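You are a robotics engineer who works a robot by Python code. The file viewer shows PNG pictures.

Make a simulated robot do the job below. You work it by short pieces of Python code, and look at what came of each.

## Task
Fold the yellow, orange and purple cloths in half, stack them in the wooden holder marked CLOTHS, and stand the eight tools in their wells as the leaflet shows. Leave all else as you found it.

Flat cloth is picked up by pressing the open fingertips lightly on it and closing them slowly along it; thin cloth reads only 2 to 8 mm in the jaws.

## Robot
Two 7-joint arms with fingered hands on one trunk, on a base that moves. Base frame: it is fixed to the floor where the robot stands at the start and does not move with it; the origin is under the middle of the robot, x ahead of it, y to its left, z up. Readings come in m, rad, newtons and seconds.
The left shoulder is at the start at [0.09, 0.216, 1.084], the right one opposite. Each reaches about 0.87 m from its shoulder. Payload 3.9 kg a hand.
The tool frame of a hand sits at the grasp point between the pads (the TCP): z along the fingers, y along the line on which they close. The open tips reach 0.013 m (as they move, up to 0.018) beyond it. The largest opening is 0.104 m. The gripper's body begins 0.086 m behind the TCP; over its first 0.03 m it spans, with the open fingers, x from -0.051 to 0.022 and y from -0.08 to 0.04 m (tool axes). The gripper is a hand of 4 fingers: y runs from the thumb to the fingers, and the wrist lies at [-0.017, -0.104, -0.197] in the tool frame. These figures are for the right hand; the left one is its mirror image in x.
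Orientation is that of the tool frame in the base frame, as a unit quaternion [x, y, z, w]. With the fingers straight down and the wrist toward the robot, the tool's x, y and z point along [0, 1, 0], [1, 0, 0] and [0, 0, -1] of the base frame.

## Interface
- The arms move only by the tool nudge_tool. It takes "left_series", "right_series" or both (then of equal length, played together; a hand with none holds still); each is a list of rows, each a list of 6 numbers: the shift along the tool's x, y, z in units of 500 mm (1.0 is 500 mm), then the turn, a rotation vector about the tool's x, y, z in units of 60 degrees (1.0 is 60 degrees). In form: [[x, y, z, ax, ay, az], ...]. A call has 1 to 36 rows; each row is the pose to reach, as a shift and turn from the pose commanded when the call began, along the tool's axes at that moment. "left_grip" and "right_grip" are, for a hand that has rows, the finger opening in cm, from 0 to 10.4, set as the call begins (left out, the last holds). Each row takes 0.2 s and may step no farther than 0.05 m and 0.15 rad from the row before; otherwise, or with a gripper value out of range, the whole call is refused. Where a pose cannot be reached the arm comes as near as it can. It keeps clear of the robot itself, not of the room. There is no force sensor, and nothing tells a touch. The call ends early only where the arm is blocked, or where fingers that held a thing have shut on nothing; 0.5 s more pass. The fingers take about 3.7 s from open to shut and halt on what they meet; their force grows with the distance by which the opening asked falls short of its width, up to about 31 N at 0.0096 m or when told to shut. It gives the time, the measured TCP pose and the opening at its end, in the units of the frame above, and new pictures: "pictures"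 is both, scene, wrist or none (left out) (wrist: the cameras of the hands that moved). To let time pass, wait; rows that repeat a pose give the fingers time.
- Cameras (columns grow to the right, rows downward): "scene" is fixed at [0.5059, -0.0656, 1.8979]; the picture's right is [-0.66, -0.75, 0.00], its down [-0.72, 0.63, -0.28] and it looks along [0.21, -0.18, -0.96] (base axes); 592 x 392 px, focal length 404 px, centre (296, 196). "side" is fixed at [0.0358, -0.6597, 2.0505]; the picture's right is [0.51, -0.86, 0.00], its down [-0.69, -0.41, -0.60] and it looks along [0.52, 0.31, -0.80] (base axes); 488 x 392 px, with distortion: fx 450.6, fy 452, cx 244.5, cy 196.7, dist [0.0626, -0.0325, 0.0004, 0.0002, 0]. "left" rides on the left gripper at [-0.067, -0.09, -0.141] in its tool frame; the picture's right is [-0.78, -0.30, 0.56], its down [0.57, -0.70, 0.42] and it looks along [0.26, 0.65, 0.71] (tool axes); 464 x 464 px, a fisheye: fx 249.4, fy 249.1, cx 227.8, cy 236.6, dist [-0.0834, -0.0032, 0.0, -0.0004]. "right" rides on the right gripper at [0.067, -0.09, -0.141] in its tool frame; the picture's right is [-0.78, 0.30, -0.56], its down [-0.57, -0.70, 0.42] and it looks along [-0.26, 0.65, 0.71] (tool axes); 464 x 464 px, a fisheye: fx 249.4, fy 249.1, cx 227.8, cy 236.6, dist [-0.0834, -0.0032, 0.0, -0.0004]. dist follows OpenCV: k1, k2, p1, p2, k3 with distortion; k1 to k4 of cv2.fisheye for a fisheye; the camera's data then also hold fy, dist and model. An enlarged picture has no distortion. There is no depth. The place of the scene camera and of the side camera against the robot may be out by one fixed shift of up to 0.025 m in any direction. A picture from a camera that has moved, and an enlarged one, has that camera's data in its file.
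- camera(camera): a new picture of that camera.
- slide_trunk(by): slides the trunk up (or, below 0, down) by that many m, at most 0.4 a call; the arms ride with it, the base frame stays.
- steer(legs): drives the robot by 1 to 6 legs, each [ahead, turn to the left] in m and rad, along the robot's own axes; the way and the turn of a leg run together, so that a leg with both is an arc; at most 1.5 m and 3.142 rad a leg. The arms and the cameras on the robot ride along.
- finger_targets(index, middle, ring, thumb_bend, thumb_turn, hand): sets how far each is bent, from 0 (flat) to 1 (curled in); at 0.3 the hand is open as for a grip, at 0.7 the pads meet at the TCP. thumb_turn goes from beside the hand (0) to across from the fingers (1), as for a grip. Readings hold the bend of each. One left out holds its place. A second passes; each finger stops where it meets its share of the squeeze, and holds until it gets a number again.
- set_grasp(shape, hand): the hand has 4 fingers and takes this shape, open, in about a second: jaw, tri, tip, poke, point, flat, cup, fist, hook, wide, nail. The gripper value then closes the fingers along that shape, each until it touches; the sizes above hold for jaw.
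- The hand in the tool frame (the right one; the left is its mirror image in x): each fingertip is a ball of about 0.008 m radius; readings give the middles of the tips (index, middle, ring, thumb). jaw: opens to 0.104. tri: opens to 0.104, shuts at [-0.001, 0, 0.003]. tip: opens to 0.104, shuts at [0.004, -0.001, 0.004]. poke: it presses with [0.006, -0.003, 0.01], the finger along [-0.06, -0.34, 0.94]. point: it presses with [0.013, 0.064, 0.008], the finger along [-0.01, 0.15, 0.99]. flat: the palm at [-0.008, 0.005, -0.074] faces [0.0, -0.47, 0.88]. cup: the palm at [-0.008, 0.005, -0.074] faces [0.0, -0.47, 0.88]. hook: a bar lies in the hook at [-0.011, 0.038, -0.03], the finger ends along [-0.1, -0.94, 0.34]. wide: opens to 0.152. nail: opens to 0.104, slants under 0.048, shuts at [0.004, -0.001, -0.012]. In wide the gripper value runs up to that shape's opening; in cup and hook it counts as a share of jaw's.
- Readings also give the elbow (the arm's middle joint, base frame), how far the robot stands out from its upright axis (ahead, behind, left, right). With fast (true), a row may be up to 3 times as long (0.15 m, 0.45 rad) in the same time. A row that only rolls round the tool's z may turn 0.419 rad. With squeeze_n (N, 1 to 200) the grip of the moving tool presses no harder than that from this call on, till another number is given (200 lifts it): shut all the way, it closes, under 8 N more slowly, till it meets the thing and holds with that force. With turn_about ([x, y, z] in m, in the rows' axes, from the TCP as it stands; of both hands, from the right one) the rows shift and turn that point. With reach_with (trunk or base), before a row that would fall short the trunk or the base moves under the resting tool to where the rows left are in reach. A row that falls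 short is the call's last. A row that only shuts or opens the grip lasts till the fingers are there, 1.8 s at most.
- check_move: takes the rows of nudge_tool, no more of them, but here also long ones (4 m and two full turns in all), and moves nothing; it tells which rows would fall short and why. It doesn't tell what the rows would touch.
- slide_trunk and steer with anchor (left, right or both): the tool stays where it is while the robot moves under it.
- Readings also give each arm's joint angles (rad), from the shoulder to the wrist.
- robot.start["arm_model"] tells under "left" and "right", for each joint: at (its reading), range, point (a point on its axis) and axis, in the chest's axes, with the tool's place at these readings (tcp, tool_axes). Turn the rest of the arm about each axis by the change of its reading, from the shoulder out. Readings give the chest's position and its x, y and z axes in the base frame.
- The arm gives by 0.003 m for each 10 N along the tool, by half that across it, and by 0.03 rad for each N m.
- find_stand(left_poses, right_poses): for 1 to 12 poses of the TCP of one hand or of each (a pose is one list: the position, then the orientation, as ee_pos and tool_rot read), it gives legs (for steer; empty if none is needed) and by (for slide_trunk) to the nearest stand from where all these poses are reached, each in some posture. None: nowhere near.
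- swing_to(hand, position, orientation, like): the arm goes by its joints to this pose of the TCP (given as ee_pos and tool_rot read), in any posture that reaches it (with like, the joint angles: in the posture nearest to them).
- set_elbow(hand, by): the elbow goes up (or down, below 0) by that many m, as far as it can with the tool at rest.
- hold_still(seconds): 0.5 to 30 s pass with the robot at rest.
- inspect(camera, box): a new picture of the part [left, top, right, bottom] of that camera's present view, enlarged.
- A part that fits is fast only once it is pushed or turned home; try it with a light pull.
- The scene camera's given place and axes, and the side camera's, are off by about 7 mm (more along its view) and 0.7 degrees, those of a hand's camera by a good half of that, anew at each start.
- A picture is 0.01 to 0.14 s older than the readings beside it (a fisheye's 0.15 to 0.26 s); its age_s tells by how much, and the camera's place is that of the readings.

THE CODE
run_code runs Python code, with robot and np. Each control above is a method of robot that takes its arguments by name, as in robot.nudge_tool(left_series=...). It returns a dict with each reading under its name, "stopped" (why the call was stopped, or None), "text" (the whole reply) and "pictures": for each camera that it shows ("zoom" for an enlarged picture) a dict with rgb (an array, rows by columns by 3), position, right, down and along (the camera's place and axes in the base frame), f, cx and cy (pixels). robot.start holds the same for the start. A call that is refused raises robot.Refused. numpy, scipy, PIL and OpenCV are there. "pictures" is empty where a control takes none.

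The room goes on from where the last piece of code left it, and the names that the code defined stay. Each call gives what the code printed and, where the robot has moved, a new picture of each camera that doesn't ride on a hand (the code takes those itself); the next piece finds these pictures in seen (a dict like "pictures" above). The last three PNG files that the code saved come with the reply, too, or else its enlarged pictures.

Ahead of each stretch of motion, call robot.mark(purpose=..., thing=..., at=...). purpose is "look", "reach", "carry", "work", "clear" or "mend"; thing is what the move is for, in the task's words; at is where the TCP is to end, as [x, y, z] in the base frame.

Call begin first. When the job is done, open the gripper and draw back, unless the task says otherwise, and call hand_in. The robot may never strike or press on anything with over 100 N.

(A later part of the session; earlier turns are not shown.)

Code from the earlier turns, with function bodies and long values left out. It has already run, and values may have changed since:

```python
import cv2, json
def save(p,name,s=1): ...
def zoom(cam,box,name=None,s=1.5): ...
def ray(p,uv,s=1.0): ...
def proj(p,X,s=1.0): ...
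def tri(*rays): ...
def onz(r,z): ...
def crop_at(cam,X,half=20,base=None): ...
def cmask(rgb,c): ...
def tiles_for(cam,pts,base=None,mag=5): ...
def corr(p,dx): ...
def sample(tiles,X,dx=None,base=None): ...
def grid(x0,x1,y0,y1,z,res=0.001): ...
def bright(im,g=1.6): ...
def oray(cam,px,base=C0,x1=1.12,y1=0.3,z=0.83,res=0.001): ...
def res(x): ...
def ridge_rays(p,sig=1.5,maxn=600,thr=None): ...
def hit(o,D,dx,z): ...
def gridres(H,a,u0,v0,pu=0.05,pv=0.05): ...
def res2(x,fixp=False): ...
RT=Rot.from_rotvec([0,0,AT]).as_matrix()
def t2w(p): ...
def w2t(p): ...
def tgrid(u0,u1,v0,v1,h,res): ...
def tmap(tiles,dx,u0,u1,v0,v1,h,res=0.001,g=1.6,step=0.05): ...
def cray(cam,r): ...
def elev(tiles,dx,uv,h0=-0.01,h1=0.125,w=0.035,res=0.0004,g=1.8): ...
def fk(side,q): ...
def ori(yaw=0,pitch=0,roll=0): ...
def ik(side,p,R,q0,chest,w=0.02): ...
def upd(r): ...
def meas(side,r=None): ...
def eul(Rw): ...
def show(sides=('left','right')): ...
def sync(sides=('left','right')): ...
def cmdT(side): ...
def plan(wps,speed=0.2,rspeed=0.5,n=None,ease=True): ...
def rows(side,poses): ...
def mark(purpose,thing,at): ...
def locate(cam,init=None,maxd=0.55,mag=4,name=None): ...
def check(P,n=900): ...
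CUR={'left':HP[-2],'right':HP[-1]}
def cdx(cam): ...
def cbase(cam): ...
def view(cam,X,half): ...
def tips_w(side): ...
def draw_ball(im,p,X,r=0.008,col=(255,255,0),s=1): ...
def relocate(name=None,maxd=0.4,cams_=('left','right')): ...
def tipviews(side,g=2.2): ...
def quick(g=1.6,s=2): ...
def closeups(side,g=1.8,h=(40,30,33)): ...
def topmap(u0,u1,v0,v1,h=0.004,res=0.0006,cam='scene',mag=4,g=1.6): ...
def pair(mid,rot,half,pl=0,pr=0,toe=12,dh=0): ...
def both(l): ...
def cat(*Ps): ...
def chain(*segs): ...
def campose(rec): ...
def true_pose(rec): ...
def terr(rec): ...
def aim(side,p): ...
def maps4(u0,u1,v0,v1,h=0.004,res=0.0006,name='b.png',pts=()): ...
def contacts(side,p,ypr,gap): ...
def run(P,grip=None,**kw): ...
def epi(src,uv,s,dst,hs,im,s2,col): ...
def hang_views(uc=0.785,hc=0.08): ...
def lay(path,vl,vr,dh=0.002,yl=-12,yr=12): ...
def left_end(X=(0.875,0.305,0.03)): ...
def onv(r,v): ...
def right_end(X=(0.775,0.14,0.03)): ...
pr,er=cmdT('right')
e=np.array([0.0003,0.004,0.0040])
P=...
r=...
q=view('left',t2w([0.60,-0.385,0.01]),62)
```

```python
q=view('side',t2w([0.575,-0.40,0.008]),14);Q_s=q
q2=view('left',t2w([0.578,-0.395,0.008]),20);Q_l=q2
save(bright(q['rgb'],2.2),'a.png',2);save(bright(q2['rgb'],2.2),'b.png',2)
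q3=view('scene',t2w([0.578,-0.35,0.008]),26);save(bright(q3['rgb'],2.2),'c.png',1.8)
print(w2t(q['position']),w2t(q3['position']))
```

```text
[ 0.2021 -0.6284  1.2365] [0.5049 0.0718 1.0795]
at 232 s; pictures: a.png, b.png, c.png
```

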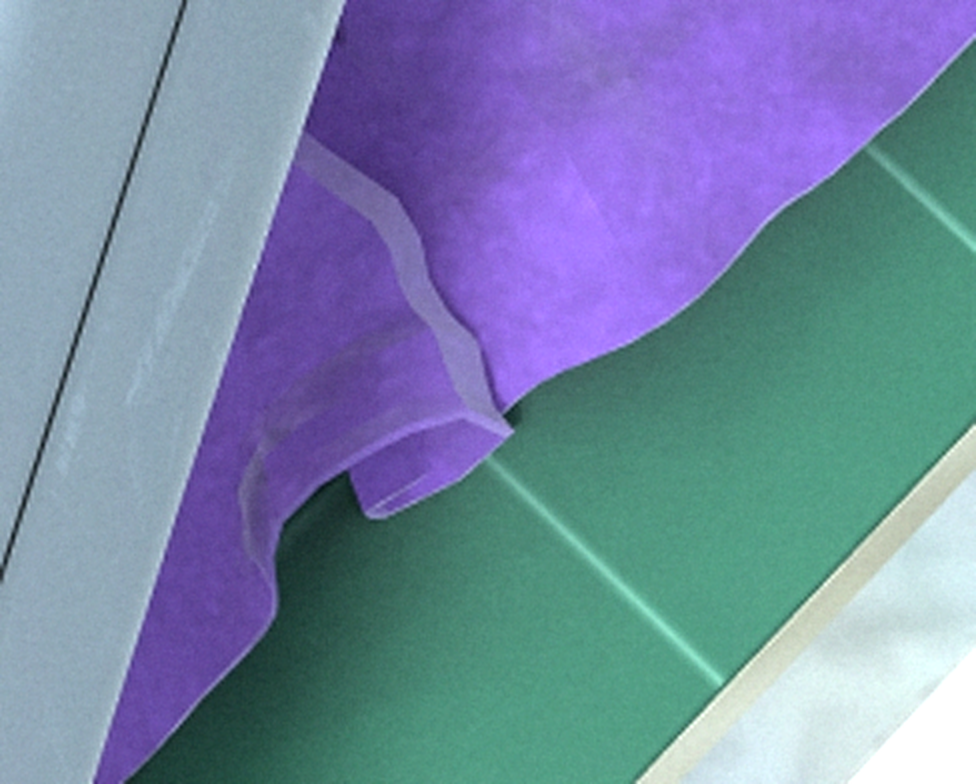

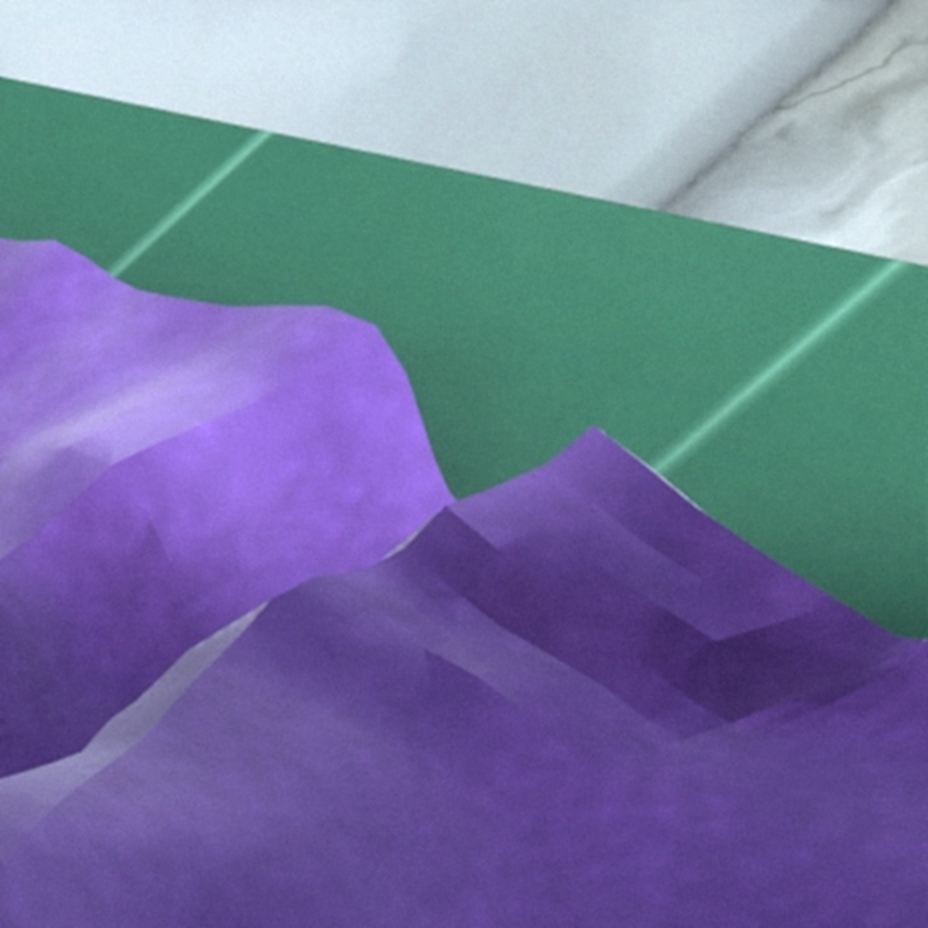

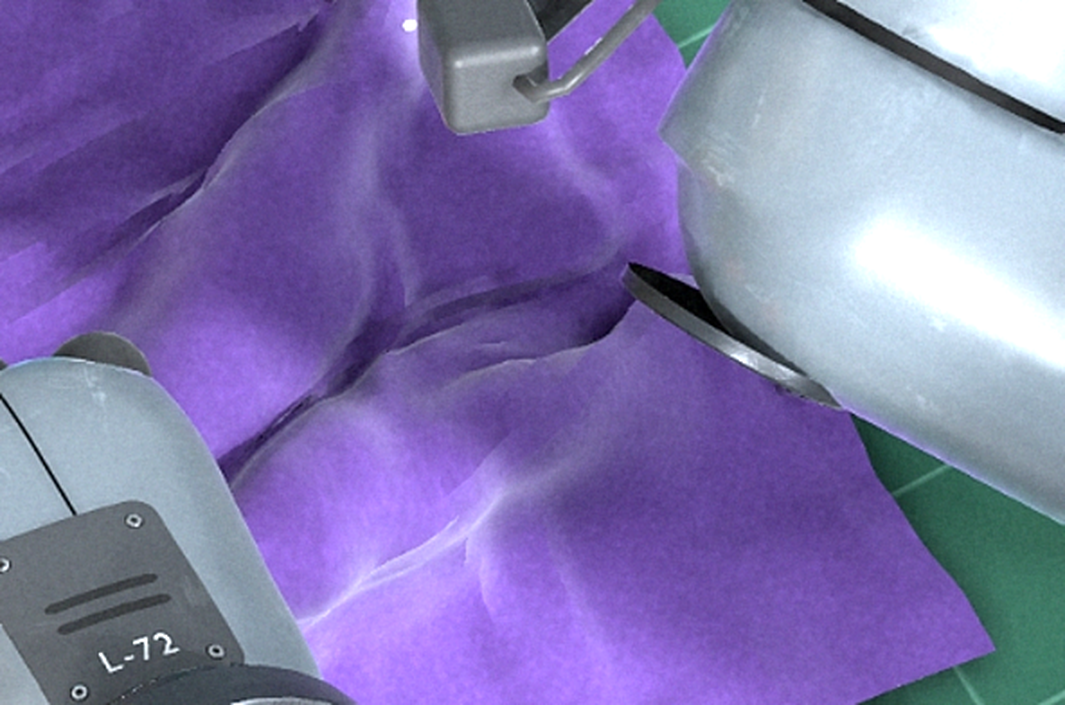

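```python
pl,el=cmdT('left');pr,er=cmdT('right')
P=chain(({'left':[((0.578,-0.219,0.032),el)],'right':[(pr,er)]},dict(n=3)),
        ({'left':[((0.578,-0.219,0.032),el)],'right':[(pr+[0.020,0,-0.0003],er)]},dict(n=4)))
r=run(P)
relocate(maxd=0.45)
def pleat():
    q=view('side',t2w([0.58,-0.40,0.008]),16);globals()['Q_s']=q
    q2=view('left',t2w([0.58,-0.395,0.008]),26);globals()['Q_l']=q2
    save(np.hstack([cv2.resize(bright(q['rgb'],2.2),(747,600),interpolation=cv2.INTER_CUBIC),cv2.resize(bright(q2['rgb'],2.2),(600,600),interpolation=cv2.INTER_CUBIC)]),'a.png')
pleat()
maps4(0.44,0.78,-0.45,-0.14,h=0.003,res=0.0007)
```

```text
left 7 rows; meas-cmd mm (table axes) [-0.8  0.1  0.1] rot deg [-0.17  0.15  0.19]
right 7 rows; meas-cmd mm (table axes) [-0.8  0.6  0.9] rot deg [0.   0.27 0.02]
left pts 5908 inl 0.94 dpos(table) mm [-0.6 -0.3 -4.8] drot(table) mrad [13.6  2.4 -1. ] | tool axes [-0.3 -0.5  4.8] [ 4.4 13.1  0.9] sd [0.02 0.01 0.02 0.04 0.07 0.04]
right pts 3534 inl 0.99 dpos(table) mm [-1.5  3.7  2.2] drot(table) mrad [ 4.6 13.8  4.8] | tool axes [ 3.4 -1.9 -2.3] [14.3  2.8 -4.7] sd [0.02 0.04 0.03 0.14 0.14 0.11]
at 234 s; pictures: scene, side, a.png, b.png
```

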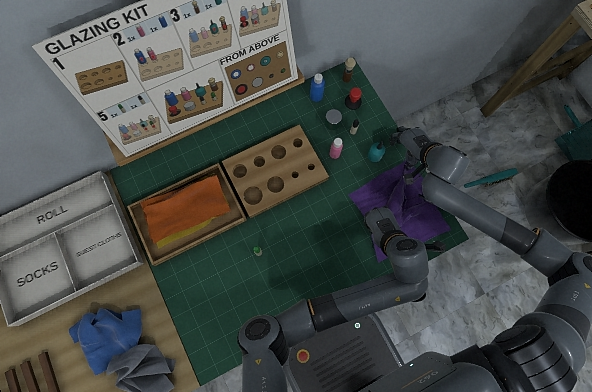

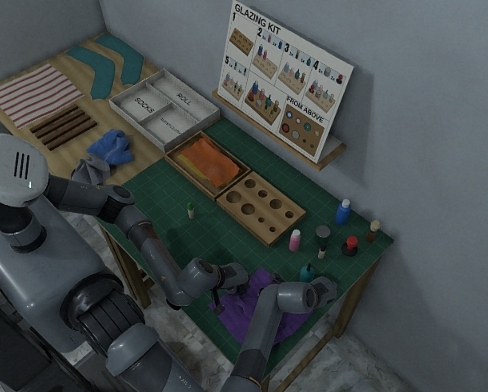

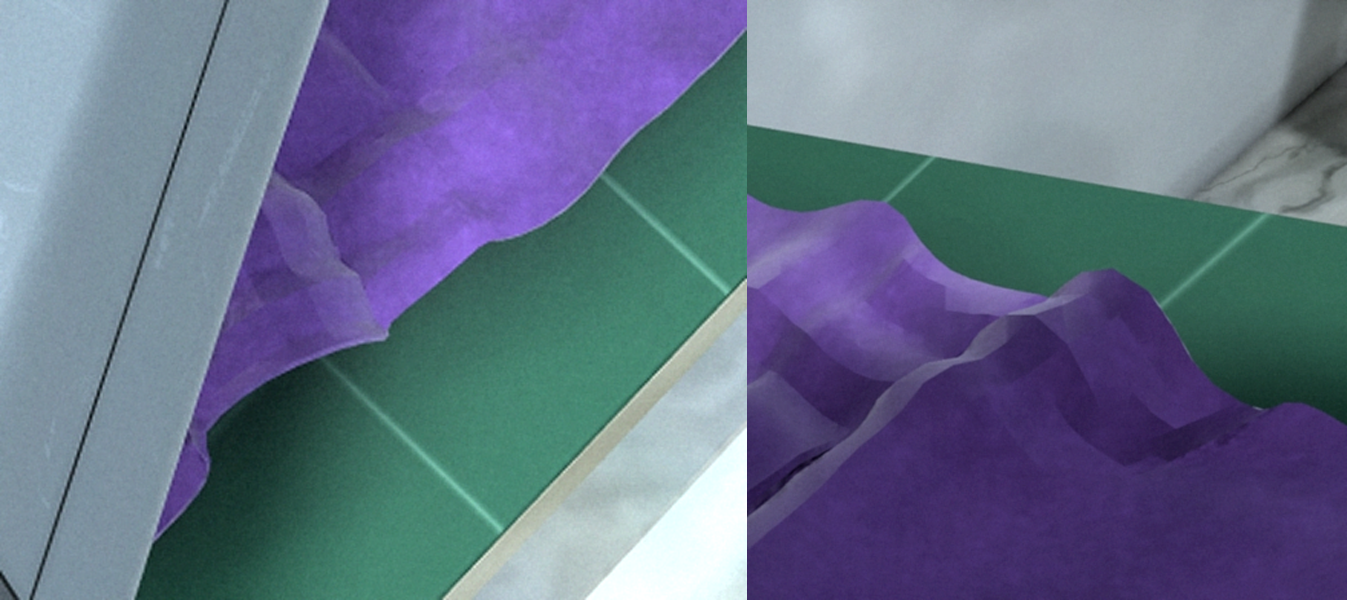

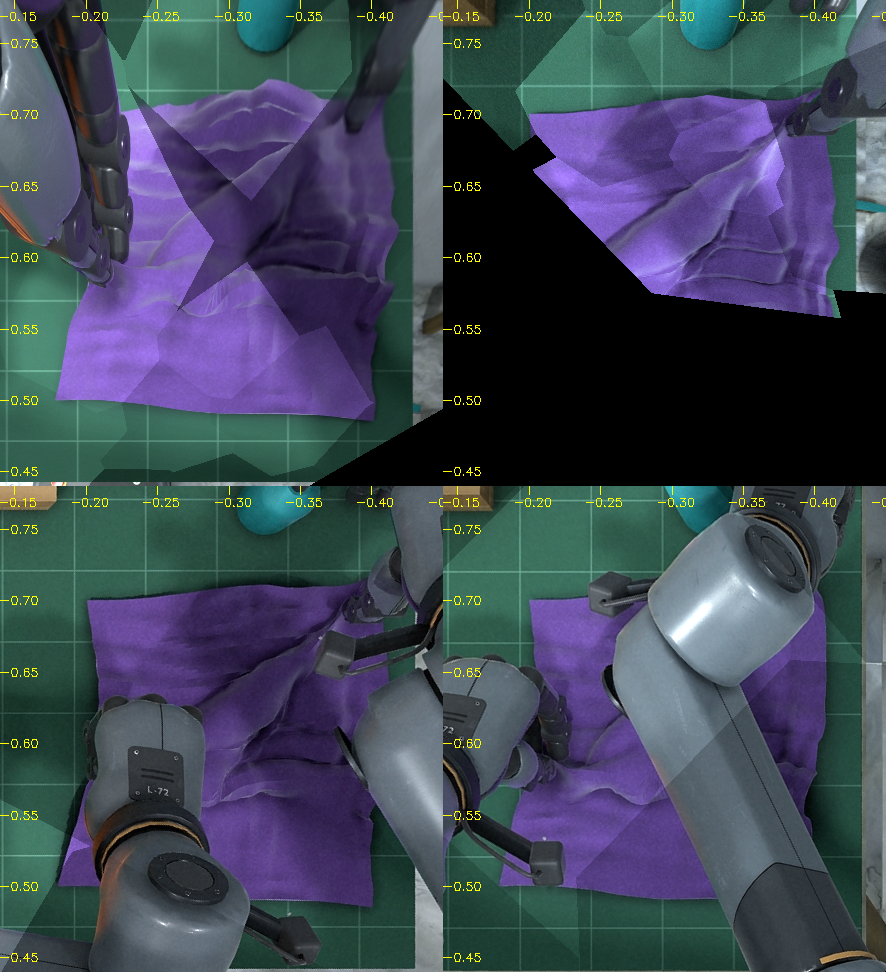

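```python
X,e_=tri(ray(Q_s,(387,337),600/392),ray(Q_l,(1110-747,268),600/464));print(np.round(w2t(X),4),np.round(e_,4))
mark('reach','purple cloth',(0.582,-0.386,0.011))
e=np.array([0.0003,0.0042,0.0036])
pl,el=cmdT('left')
P=plan({'right':[(np.array([0.730,-0.394,0.028])+e,(-7,2,0)),(np.array([0.65,-0.389,0.045])+e,(0,1,0)),(np.array([0.588,-0.386,0.040])+e,(6,0.7,0)),(np.array([0.5825,-0.386,0.026])+e,(6,0.7,0)),(np.array([0.5825,-0.386,0.0115])+e,(6,0.7,0))],
        'left':[(pl,el),((0.577,-0.215,0.036),el),((0.576,-0.212,0.040),el),((0.576,-0.212,0.040),el),((0.576,-0.212,0.040),el)]},speed=0.09)
r=check(P,300)
if 'every row is in reach' in r['text']: r=run(P,grip={'right':2.7})
show(('right',))
relocate(maxd=0.45)
for s in('left','right'):
    tp=w2t(true_pose(CUR[s])[0]);print(s,np.round(tp,4),np.round(terr(CUR[s])[0],4))
save(closeups('right',h=(35,30,33))[:,:928],'a.png',1.5)
maps4(0.44,0.78,-0.45,-0.14,h=0.003,res=0.0007)
```

```text
[ 0.574  -0.4047  0.0157] [0.0019 0.0019]
check(14 rows): every row is in reach
right 14 rows; meas-cmd mm (table axes) [-0.  -0.1  0.3] rot deg [-0.24  0.25 -0.31]
left 14 rows; meas-cmd mm (table axes) [ 0.3 -0.8 -0.3] rot deg [-0.17  0.15  0.19]
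t 237.3 stopped None base [0.1792, -0.04, -0.251] chest [0.1826 0.004  0.3895]
right tcp [ 0.5828 -0.3819  0.0154] ypr [ 5.7  0.4 -0.2] gap 0.0281 elbow [ 0.15 -0.48  0.32] q [-0.696, 1.227, 0.019, 2.269, 0.581, -0.653, 0.607]
    bend [0.59, 0.6, 0.95, 0.59, 1.0] tips [[0.0094, 0.0216, 0.0038], [-0.0103, 0.0207, 0.0032], [-0.0303, -0.0074, -0.0541], [0.0004, -0.0211, 0.002]]
left pts 5864 inl 0.94 dpos(table) mm [-0.4 -0.2 -4.8] drot(table) mrad [13.5  2.9 -0.9] | tool axes [-0.2 -0.3  4.8] [ 4.9 12.9  0.9] sd [0.02 0.02 0.02 0.04 0.07 0.04]
right pts 4589 inl 0.99 dpos(table) mm [-2.8  1.9  3.8] drot(table) mrad [ 3.3 12.4 -0.1] | tool axes [ 2.2 -2.6 -3.8] [12.   4.5  0. ] sd [0.02 0.02 0.02 0.06 0.08 0.05]
left [ 0.5781 -0.2149  0.0391] [ 0.0018 -0.0021 -0.0006]
right [ 0.5829 -0.3859  0.0122] [ 0.0001 -0.0041 -0.0031]
at 237 s; pictures: scene, side, a.png, b.png
```

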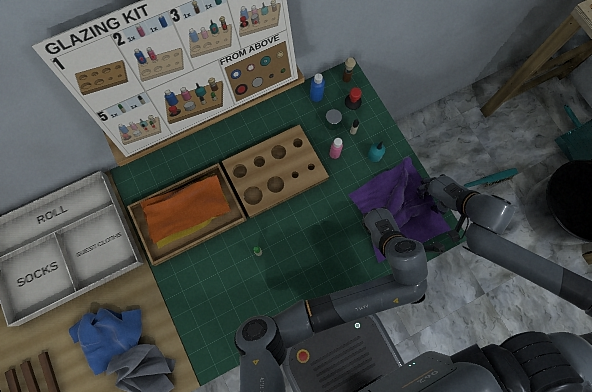

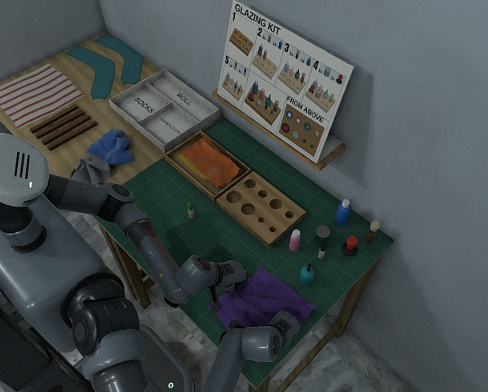

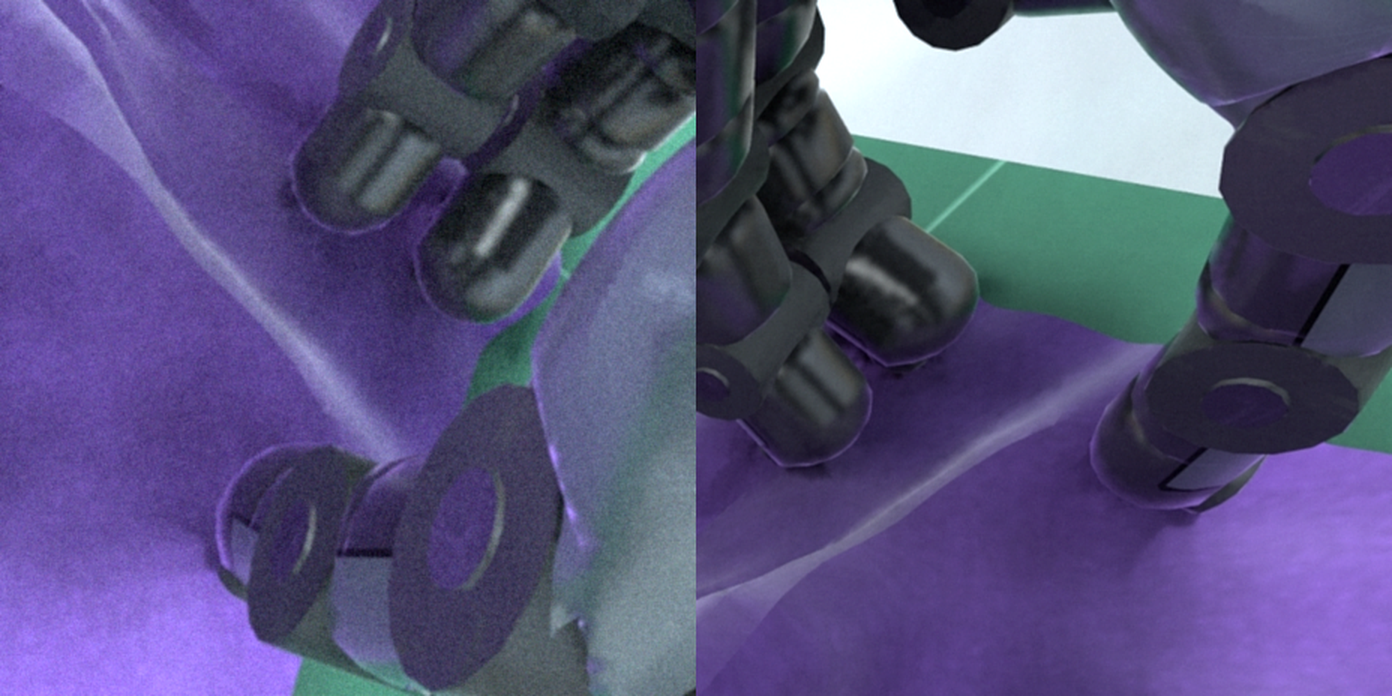

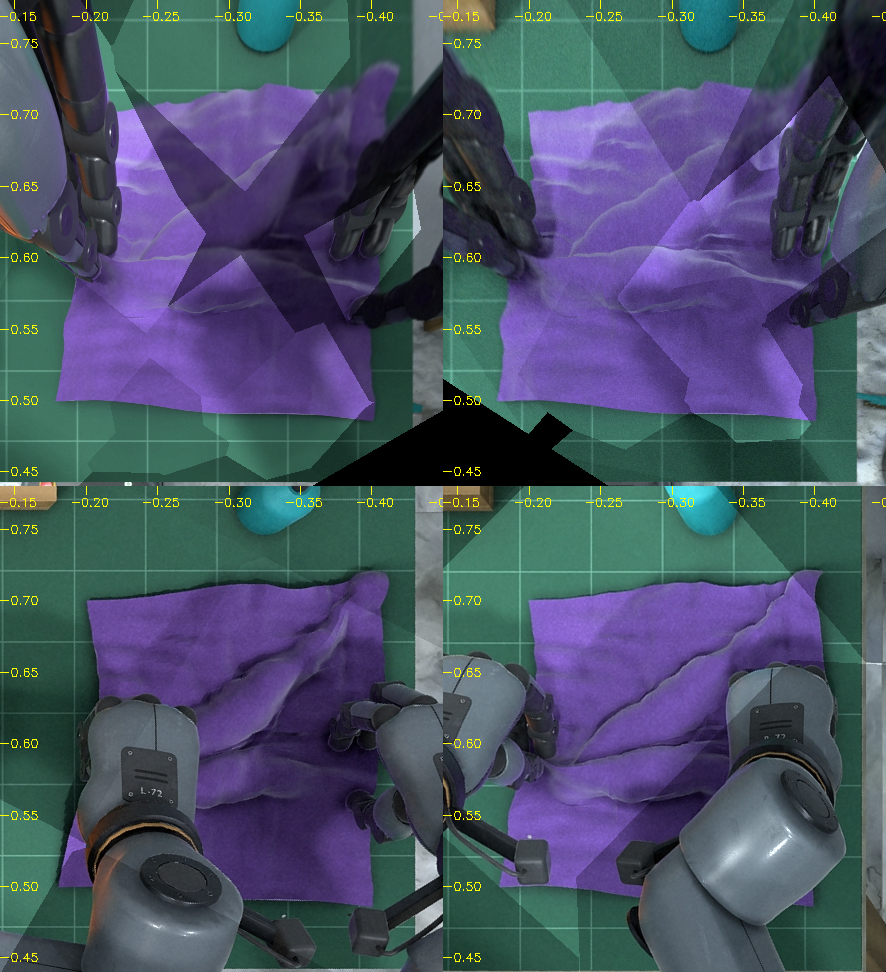

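```python
mark('work','purple cloth',(0.582,-0.386,0.011))
pr,er=cmdT('right')
P={'right':[(t2w((pr[0],pr[1],pr[2]-0.0005)),RT@ori(6,0.9,0))]*6}
r=run(P,grip=0)
show(('right',))
save(closeups('right',h=(30,26,33))[:,:928],'a.png',1.5)
```

```text
right 6 rows; meas-cmd mm (table axes) [-0.2  0.3  0.9] rot deg [-0.26  0.45 -0.31]
t 239.1 stopped None base [0.1792, -0.04, -0.251] chest [0.1822 0.0043 0.3896]
right tcp [ 0.5826 -0.3815  0.0155] ypr [ 5.7  0.4 -0.2] gap 0.0 elbow [ 0.15 -0.48  0.32] q [-0.695, 1.227, 0.017, 2.269, 0.581, -0.654, 0.607]
    bend [0.7, 0.71, 0.97, 0.7, 1.0] tips [[0.0073, 0.0033, 0.0041], [-0.0106, 0.0014, 0.0043], [-0.0299, -0.0079, -0.0557], [-0.0004, -0.0064, 0.0038]]
at 240 s; pictures: scene, side, a.png
```

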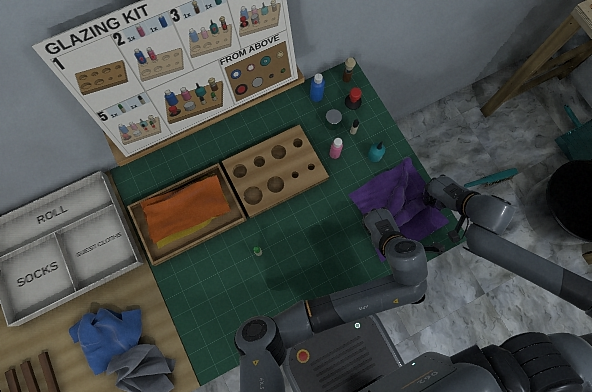

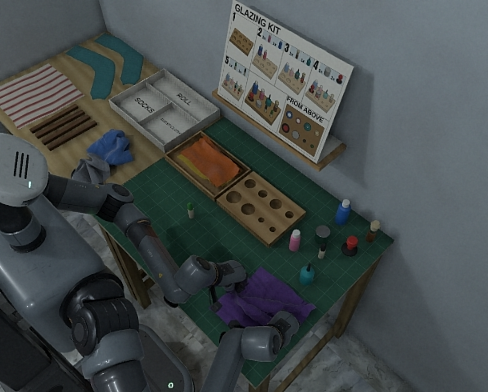

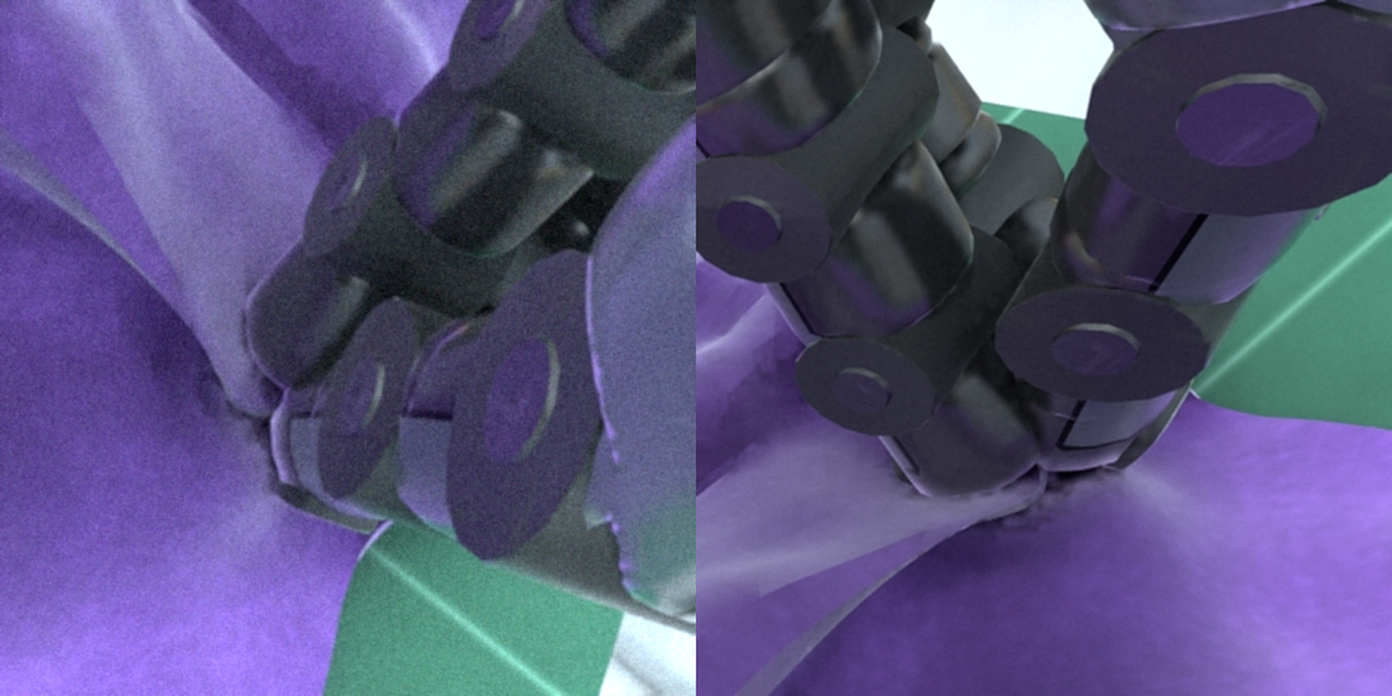

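```python
pr,er=cmdT('right')
r=run(plan({'right':[(pr+[0,0,0.026],(6,0.5,0))]},n=4))
show(('right',))
relocate(maxd=0.45)
save(closeups('right',h=(35,35,33))[:,:928],'c.png',1.5)
pleat()
maps4(0.44,0.78,-0.45,-0.14,h=0.003,res=0.0007)
```

```text
right 4 rows; meas-cmd mm (table axes) [-0.1  0.   0.3] rot deg [-0.13 -0.01  0.17]
t 240.8 stopped None base [0.1792, -0.04, -0.251] chest [0.1827 0.004  0.3895]
right tcp [ 0.5827 -0.3818  0.0409] ypr [ 6.2  0.5 -0.1] gap 0.0 elbow [ 0.15 -0.49  0.34] q [-0.759, 1.269, 0.124, 2.321, 0.658, -0.672, 0.597]
    bend [0.72, 0.71, 1.0, 0.7, 1.0] tips [[0.0072, -0.0008, 0.0032], [-0.0106, 0.0014, 0.0043], [-0.0303, -0.0045, -0.0648], [-0.0023, -0.0061, 0.0032]]
left pts 5975 inl 0.94 dpos(table) mm [-0.5 -0.3 -4.8] drot(table) mrad [13.7  2.6 -0.9] | tool axes [-0.4 -0.4  4.8] [ 4.7 13.2  0.8] sd [0.02 0.02 0.02 0.04 0.07 0.05]
right pts 4568 inl 0.99 dpos(table) mm [-2.7  1.4  2.2] drot(table) mrad [ 3.4 11.4 -0.6] | tool axes [ 1.7 -2.5 -2.2] [11.   4.6  0.6] sd [0.02 0.02 0.03 0.06 0.1  0.05]
at 241 s; pictures: scene, side, c.png, a.png, b.png
```

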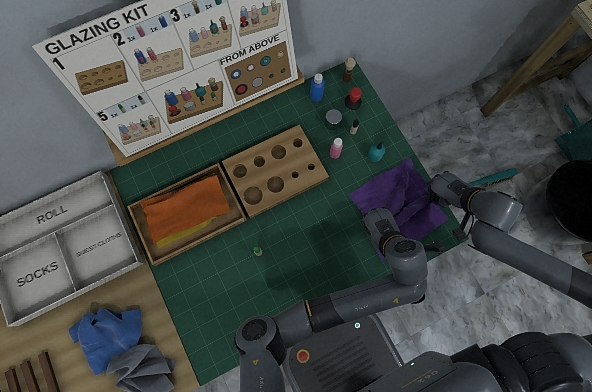

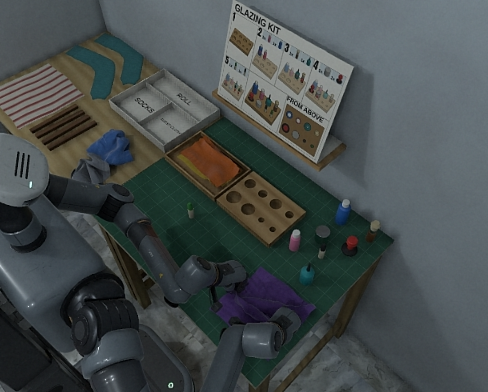

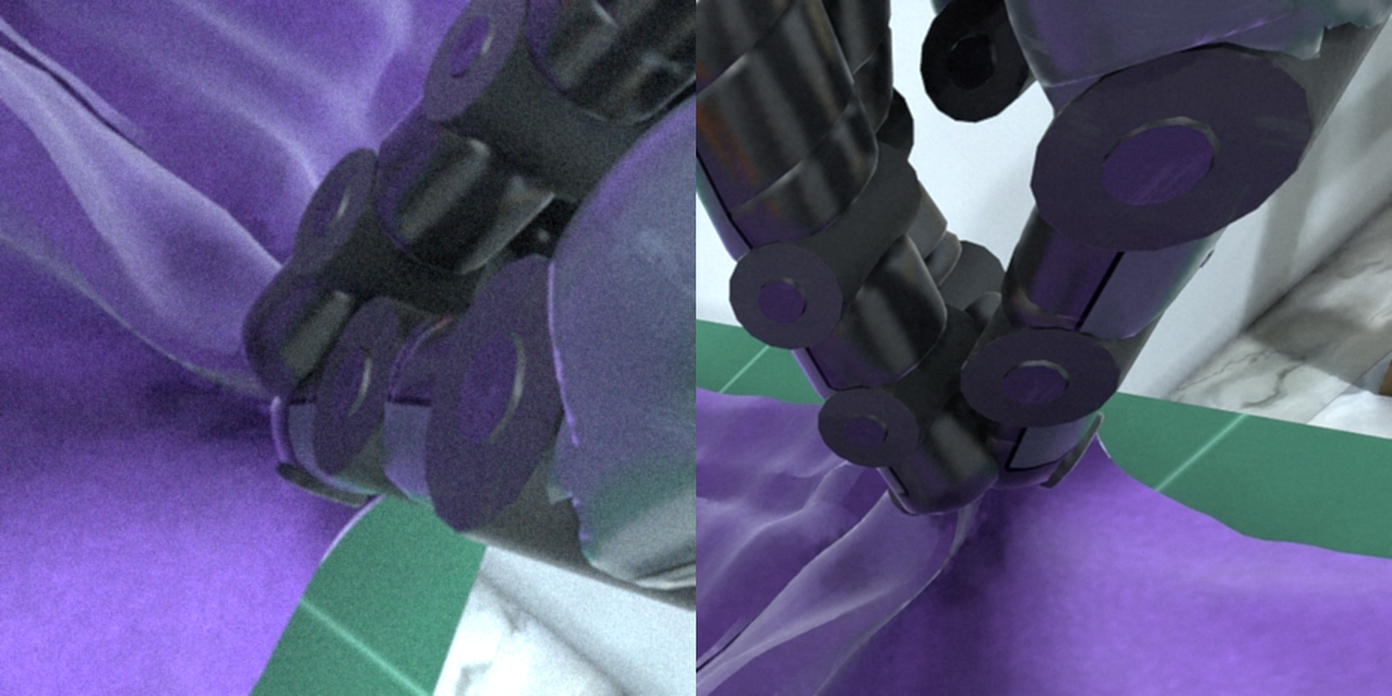

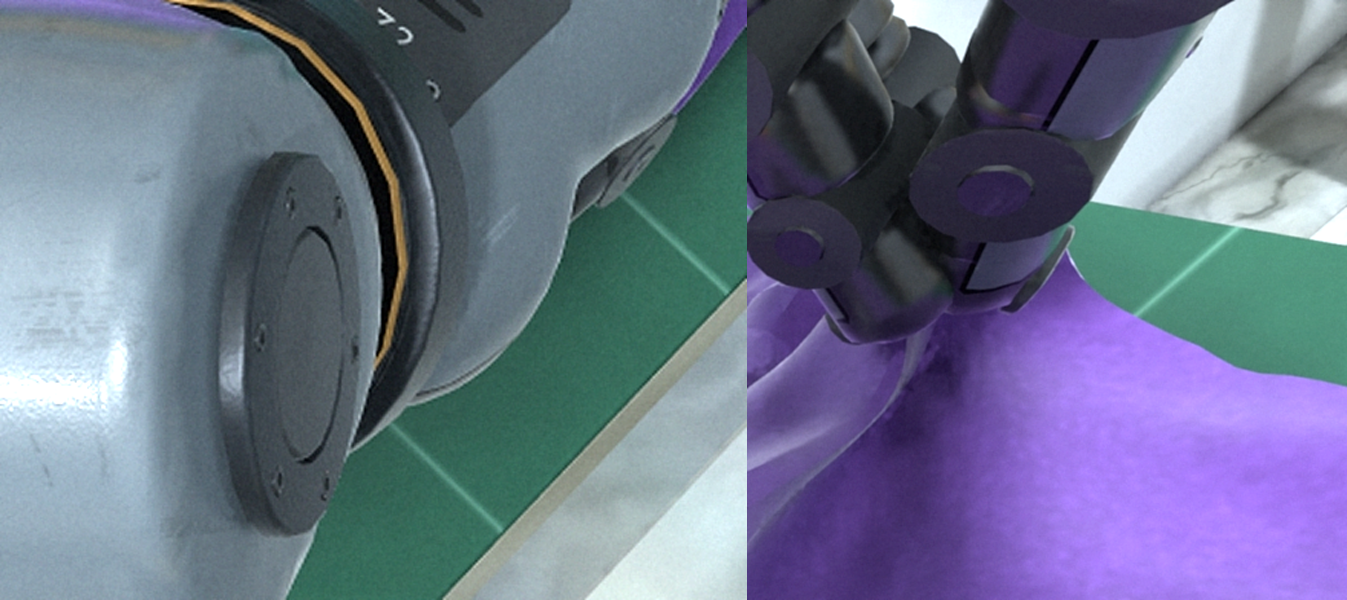

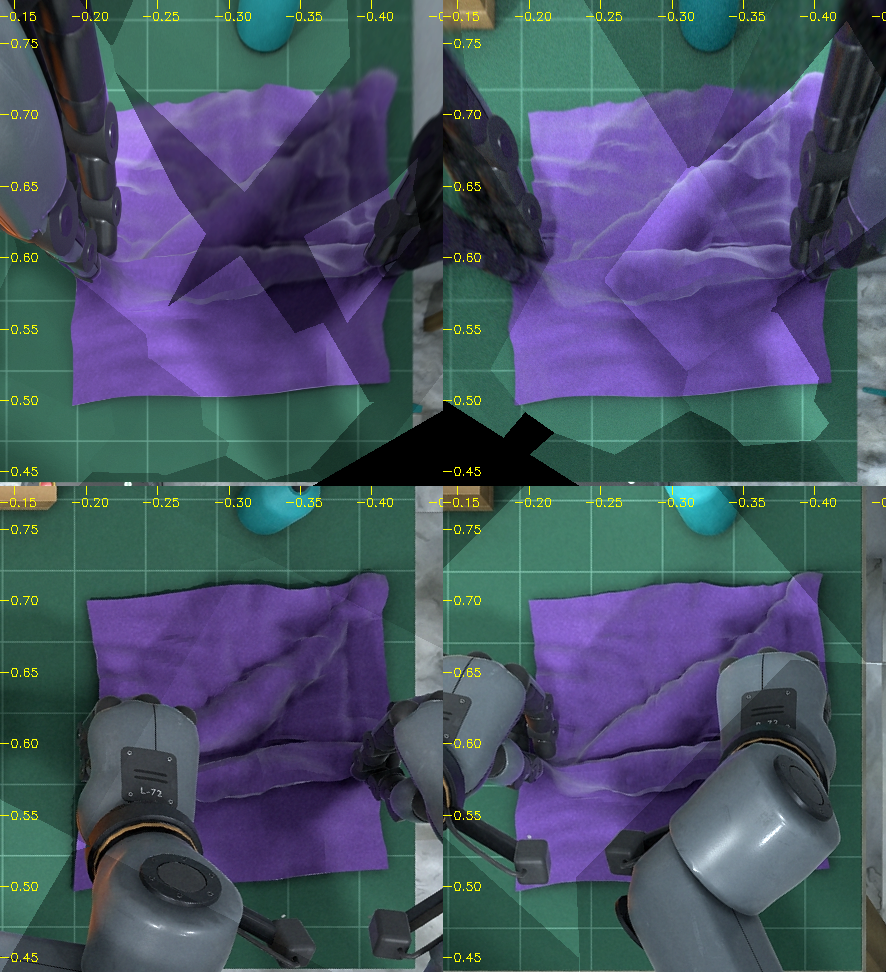

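```python
sep=0.170
Lp=[(0.590,-0.212,0.085),(0.63,-0.205,0.160),(0.68,-0.15,0.222),(0.715,-0.02,0.243),(0.765,0.13,0.243),(0.795,0.25,0.222),(0.802,0.2975,0.205)]
dh=[0.004,0.014,0.022,0.024,0.024,0.024,0.024]
W={'left':[(p,(-12,0,0)) for p in Lp],'right':[((p[0]+(0.003 if i==0 else 0),p[1]-sep+0.002,p[2]+d),(8 if i<2 else 12,0,0)) for i,(p,d) in enumerate(zip(Lp,dh))]}
P=plan(W,speed=0.13)
r=check(P,1200)
```

```text
check(35 rows): every row is in reach
at 241 s; pictures: scene, side
```

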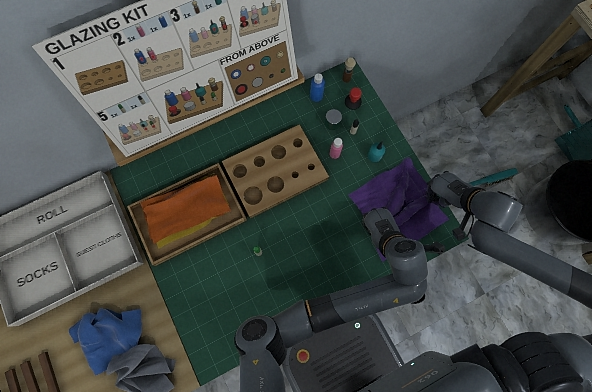

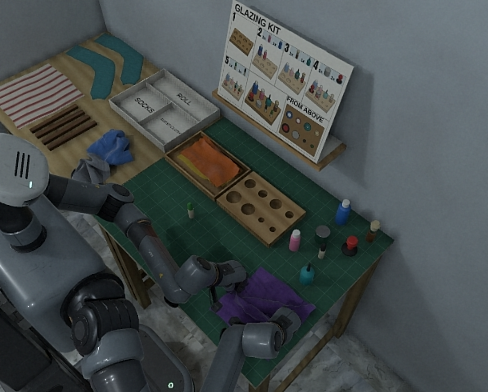

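```python
mark('carry','purple cloth',(0.802,0.2975,0.205))
P1={s:P[s][:13] for s in P};P2={s:P[s][13:] for s in P}
W1={s:W[s][:3] for s in W}
r=run(plan(W1,speed=0.11))
show()
relocate(maxd=0.5)
quick()
X=t2w([0.68,-0.235,0.12])
save(np.hstack([bright(view('scene',X,62)['rgb'],1.9),bright(view('side',X,52)['rgb'],1.9)]),'b.png',1.3)
```

```text
left 14 rows; meas-cmd mm (table axes) [ 0.1 -0.3 -0.8] rot deg [ 0.    0.   -0.05]
right 14 rows; meas-cmd mm (table axes) [ 0.8  1.1 -0.2] rot deg [ 0.22  0.13 -0.31]
t 244.5 stopped None base [0.1792, -0.04, -0.251] chest [0.1828 0.004  0.3894]
left tcp [ 0.6801 -0.1503  0.2212] ypr [-12.  -0.   0.] gap 0.0 elbow [0.55 0.23 0.33] q [1.29, 0.33, -1.155, 1.868, 0.702, -1.665, 1.422]
    bend [0.69, 0.69, 1.0, 0.7, 1.0] tips [[-0.0082, 0.0103, 0.0029], [0.0111, 0.008, 0.0057], [0.0304, -0.0044, -0.0654], [0.001, -0.0032, 0.0025]]
right tcp [ 0.6808 -0.3169  0.2438] ypr [11.7 -0.1  0.2] gap 0.0 elbow [ 0.26 -0.5   0.46] q [-0.557, 1.787, 0.569, 2.293, 1.403, -0.878, 0.618]
    bend [0.72, 0.71, 1.0, 0.7, 1.0] tips [[0.0072, -0.0008, 0.0032], [-0.0106, 0.0014, 0.0043], [-0.0303, -0.0045, -0.0648], [-0.0023, -0.0061, 0.0032]]
left pts 4285 inl 0.97 dpos(table) mm [ 1.5 -0.2 -4.4] drot(table) mrad [12.3  4.7  2.5] | tool axes [0.1 1.6 4.4] [ 7.2 11.  -2.5] sd [0.05 0.04 0.03 0.09 0.12 0.05]
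right pts 3133 inl 0.98 dpos(table) mm [-1.6 -0.8  3.7] drot(table) mrad [ 2.6 11.4 -0.1] | tool axes [-0.4 -1.7 -3.7] [10.7  4.8  0.1] sd [0.08 0.09 0.04 0.21 0.18 0.06]
at 246 s; pictures: scene, side, a.png, b.png
```

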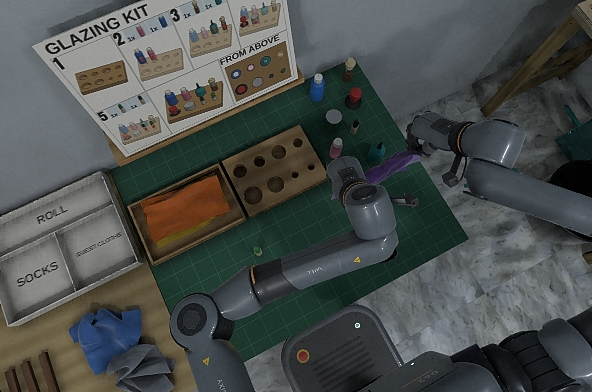

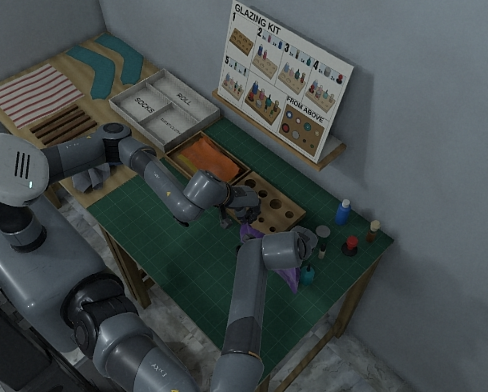

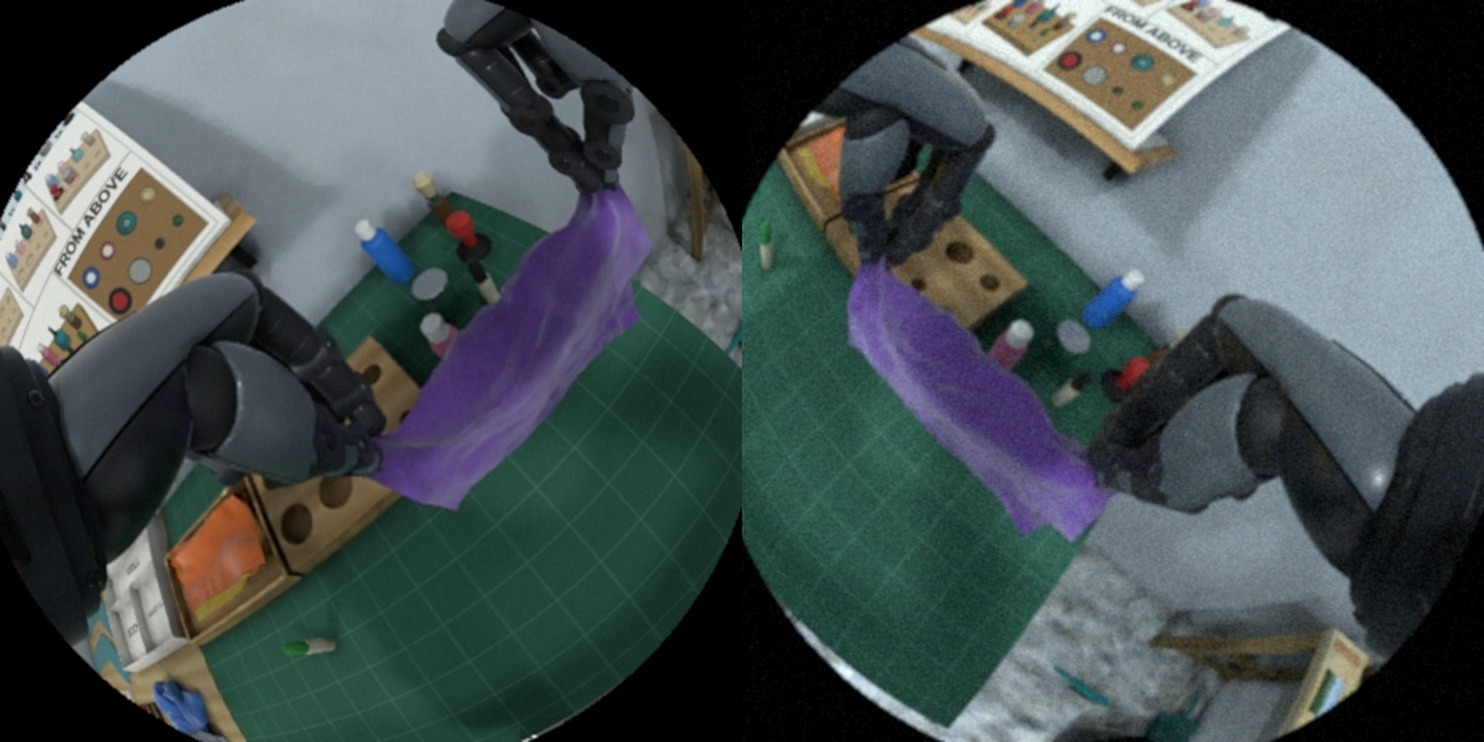

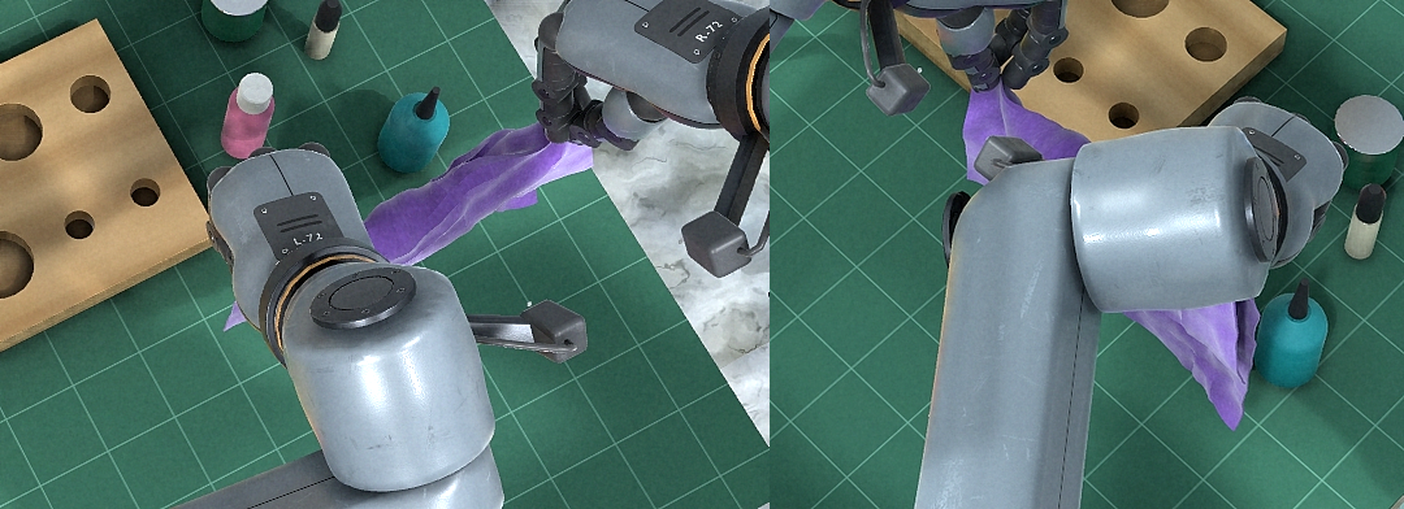

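```python
W2={s:W[s][3:] for s in W}
P=plan(W2,speed=0.15)
r=check(P,300)
if 'every row is in reach' in r['text']: r=run(P)
show()
relocate(maxd=0.5)
quick()
hang_views(0.80,0.09)
```

```text
check(20 rows): every row is in reach
left 20 rows; meas-cmd mm (table axes) [ 1.4 -0.3 -0.9] rot deg [ 0.09 -0.24  0.05]
right 20 rows; meas-cmd mm (table axes) [-0.1  1.5 -0.9] rot deg [ 0.    0.   -0.15]
t 251.5 stopped None base [0.1792, -0.04, -0.251] chest [0.1828 0.0043 0.3897]
left tcp [0.8034 0.2972 0.2041] ypr [-12.    0.2   0.1] gap 0.0 elbow [0.39 0.49 0.36] q [0.693, 1.314, -0.625, 1.937, 1.126, -1.089, 0.559]
    bend [0.69, 0.69, 1.0, 0.7, 1.0] tips [[-0.0082, 0.0103, 0.0029], [0.0111, 0.008, 0.0057], [0.0304, -0.0044, -0.0654], [0.001, -0.0032, 0.0025]]
right tcp [0.8019 0.131  0.2281] ypr [11.9 -0.   0. ] gap 0.0 elbow [ 0.56 -0.22  0.35] q [1.323, 0.347, -1.086, 1.524, 0.749, -1.454, 1.152]
    bend [0.72, 0.71, 1.0, 0.7, 1.0] tips [[0.0072, -0.0008, 0.0032], [-0.0106, 0.0014, 0.0043], [-0.0303, -0.0045, -0.0648], [-0.0023, -0.0061, 0.0032]]
left pts 3757 inl 0.97 dpos(table) mm [-0.1  1.8 -4. ] drot(table) mrad [ 9.4 10.   2.4] | tool axes [ 1.7 -0.4  4. ] [11.8  7.2 -2.3] sd [0.05 0.06 0.04 0.15 0.13 0.05]
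right pts 3405 inl 0.99 dpos(table) mm [-3.5  3.6  2.5] drot(table) mrad [-2.8 12.7 10.7] | tool axes [ 4.2 -2.7 -2.5] [ 13.   -0.1 -10.7] sd [0.06 0.07 0.03 0.18 0.13 0.05]
at 252 s; pictures: scene, side, a.png, b.png
```

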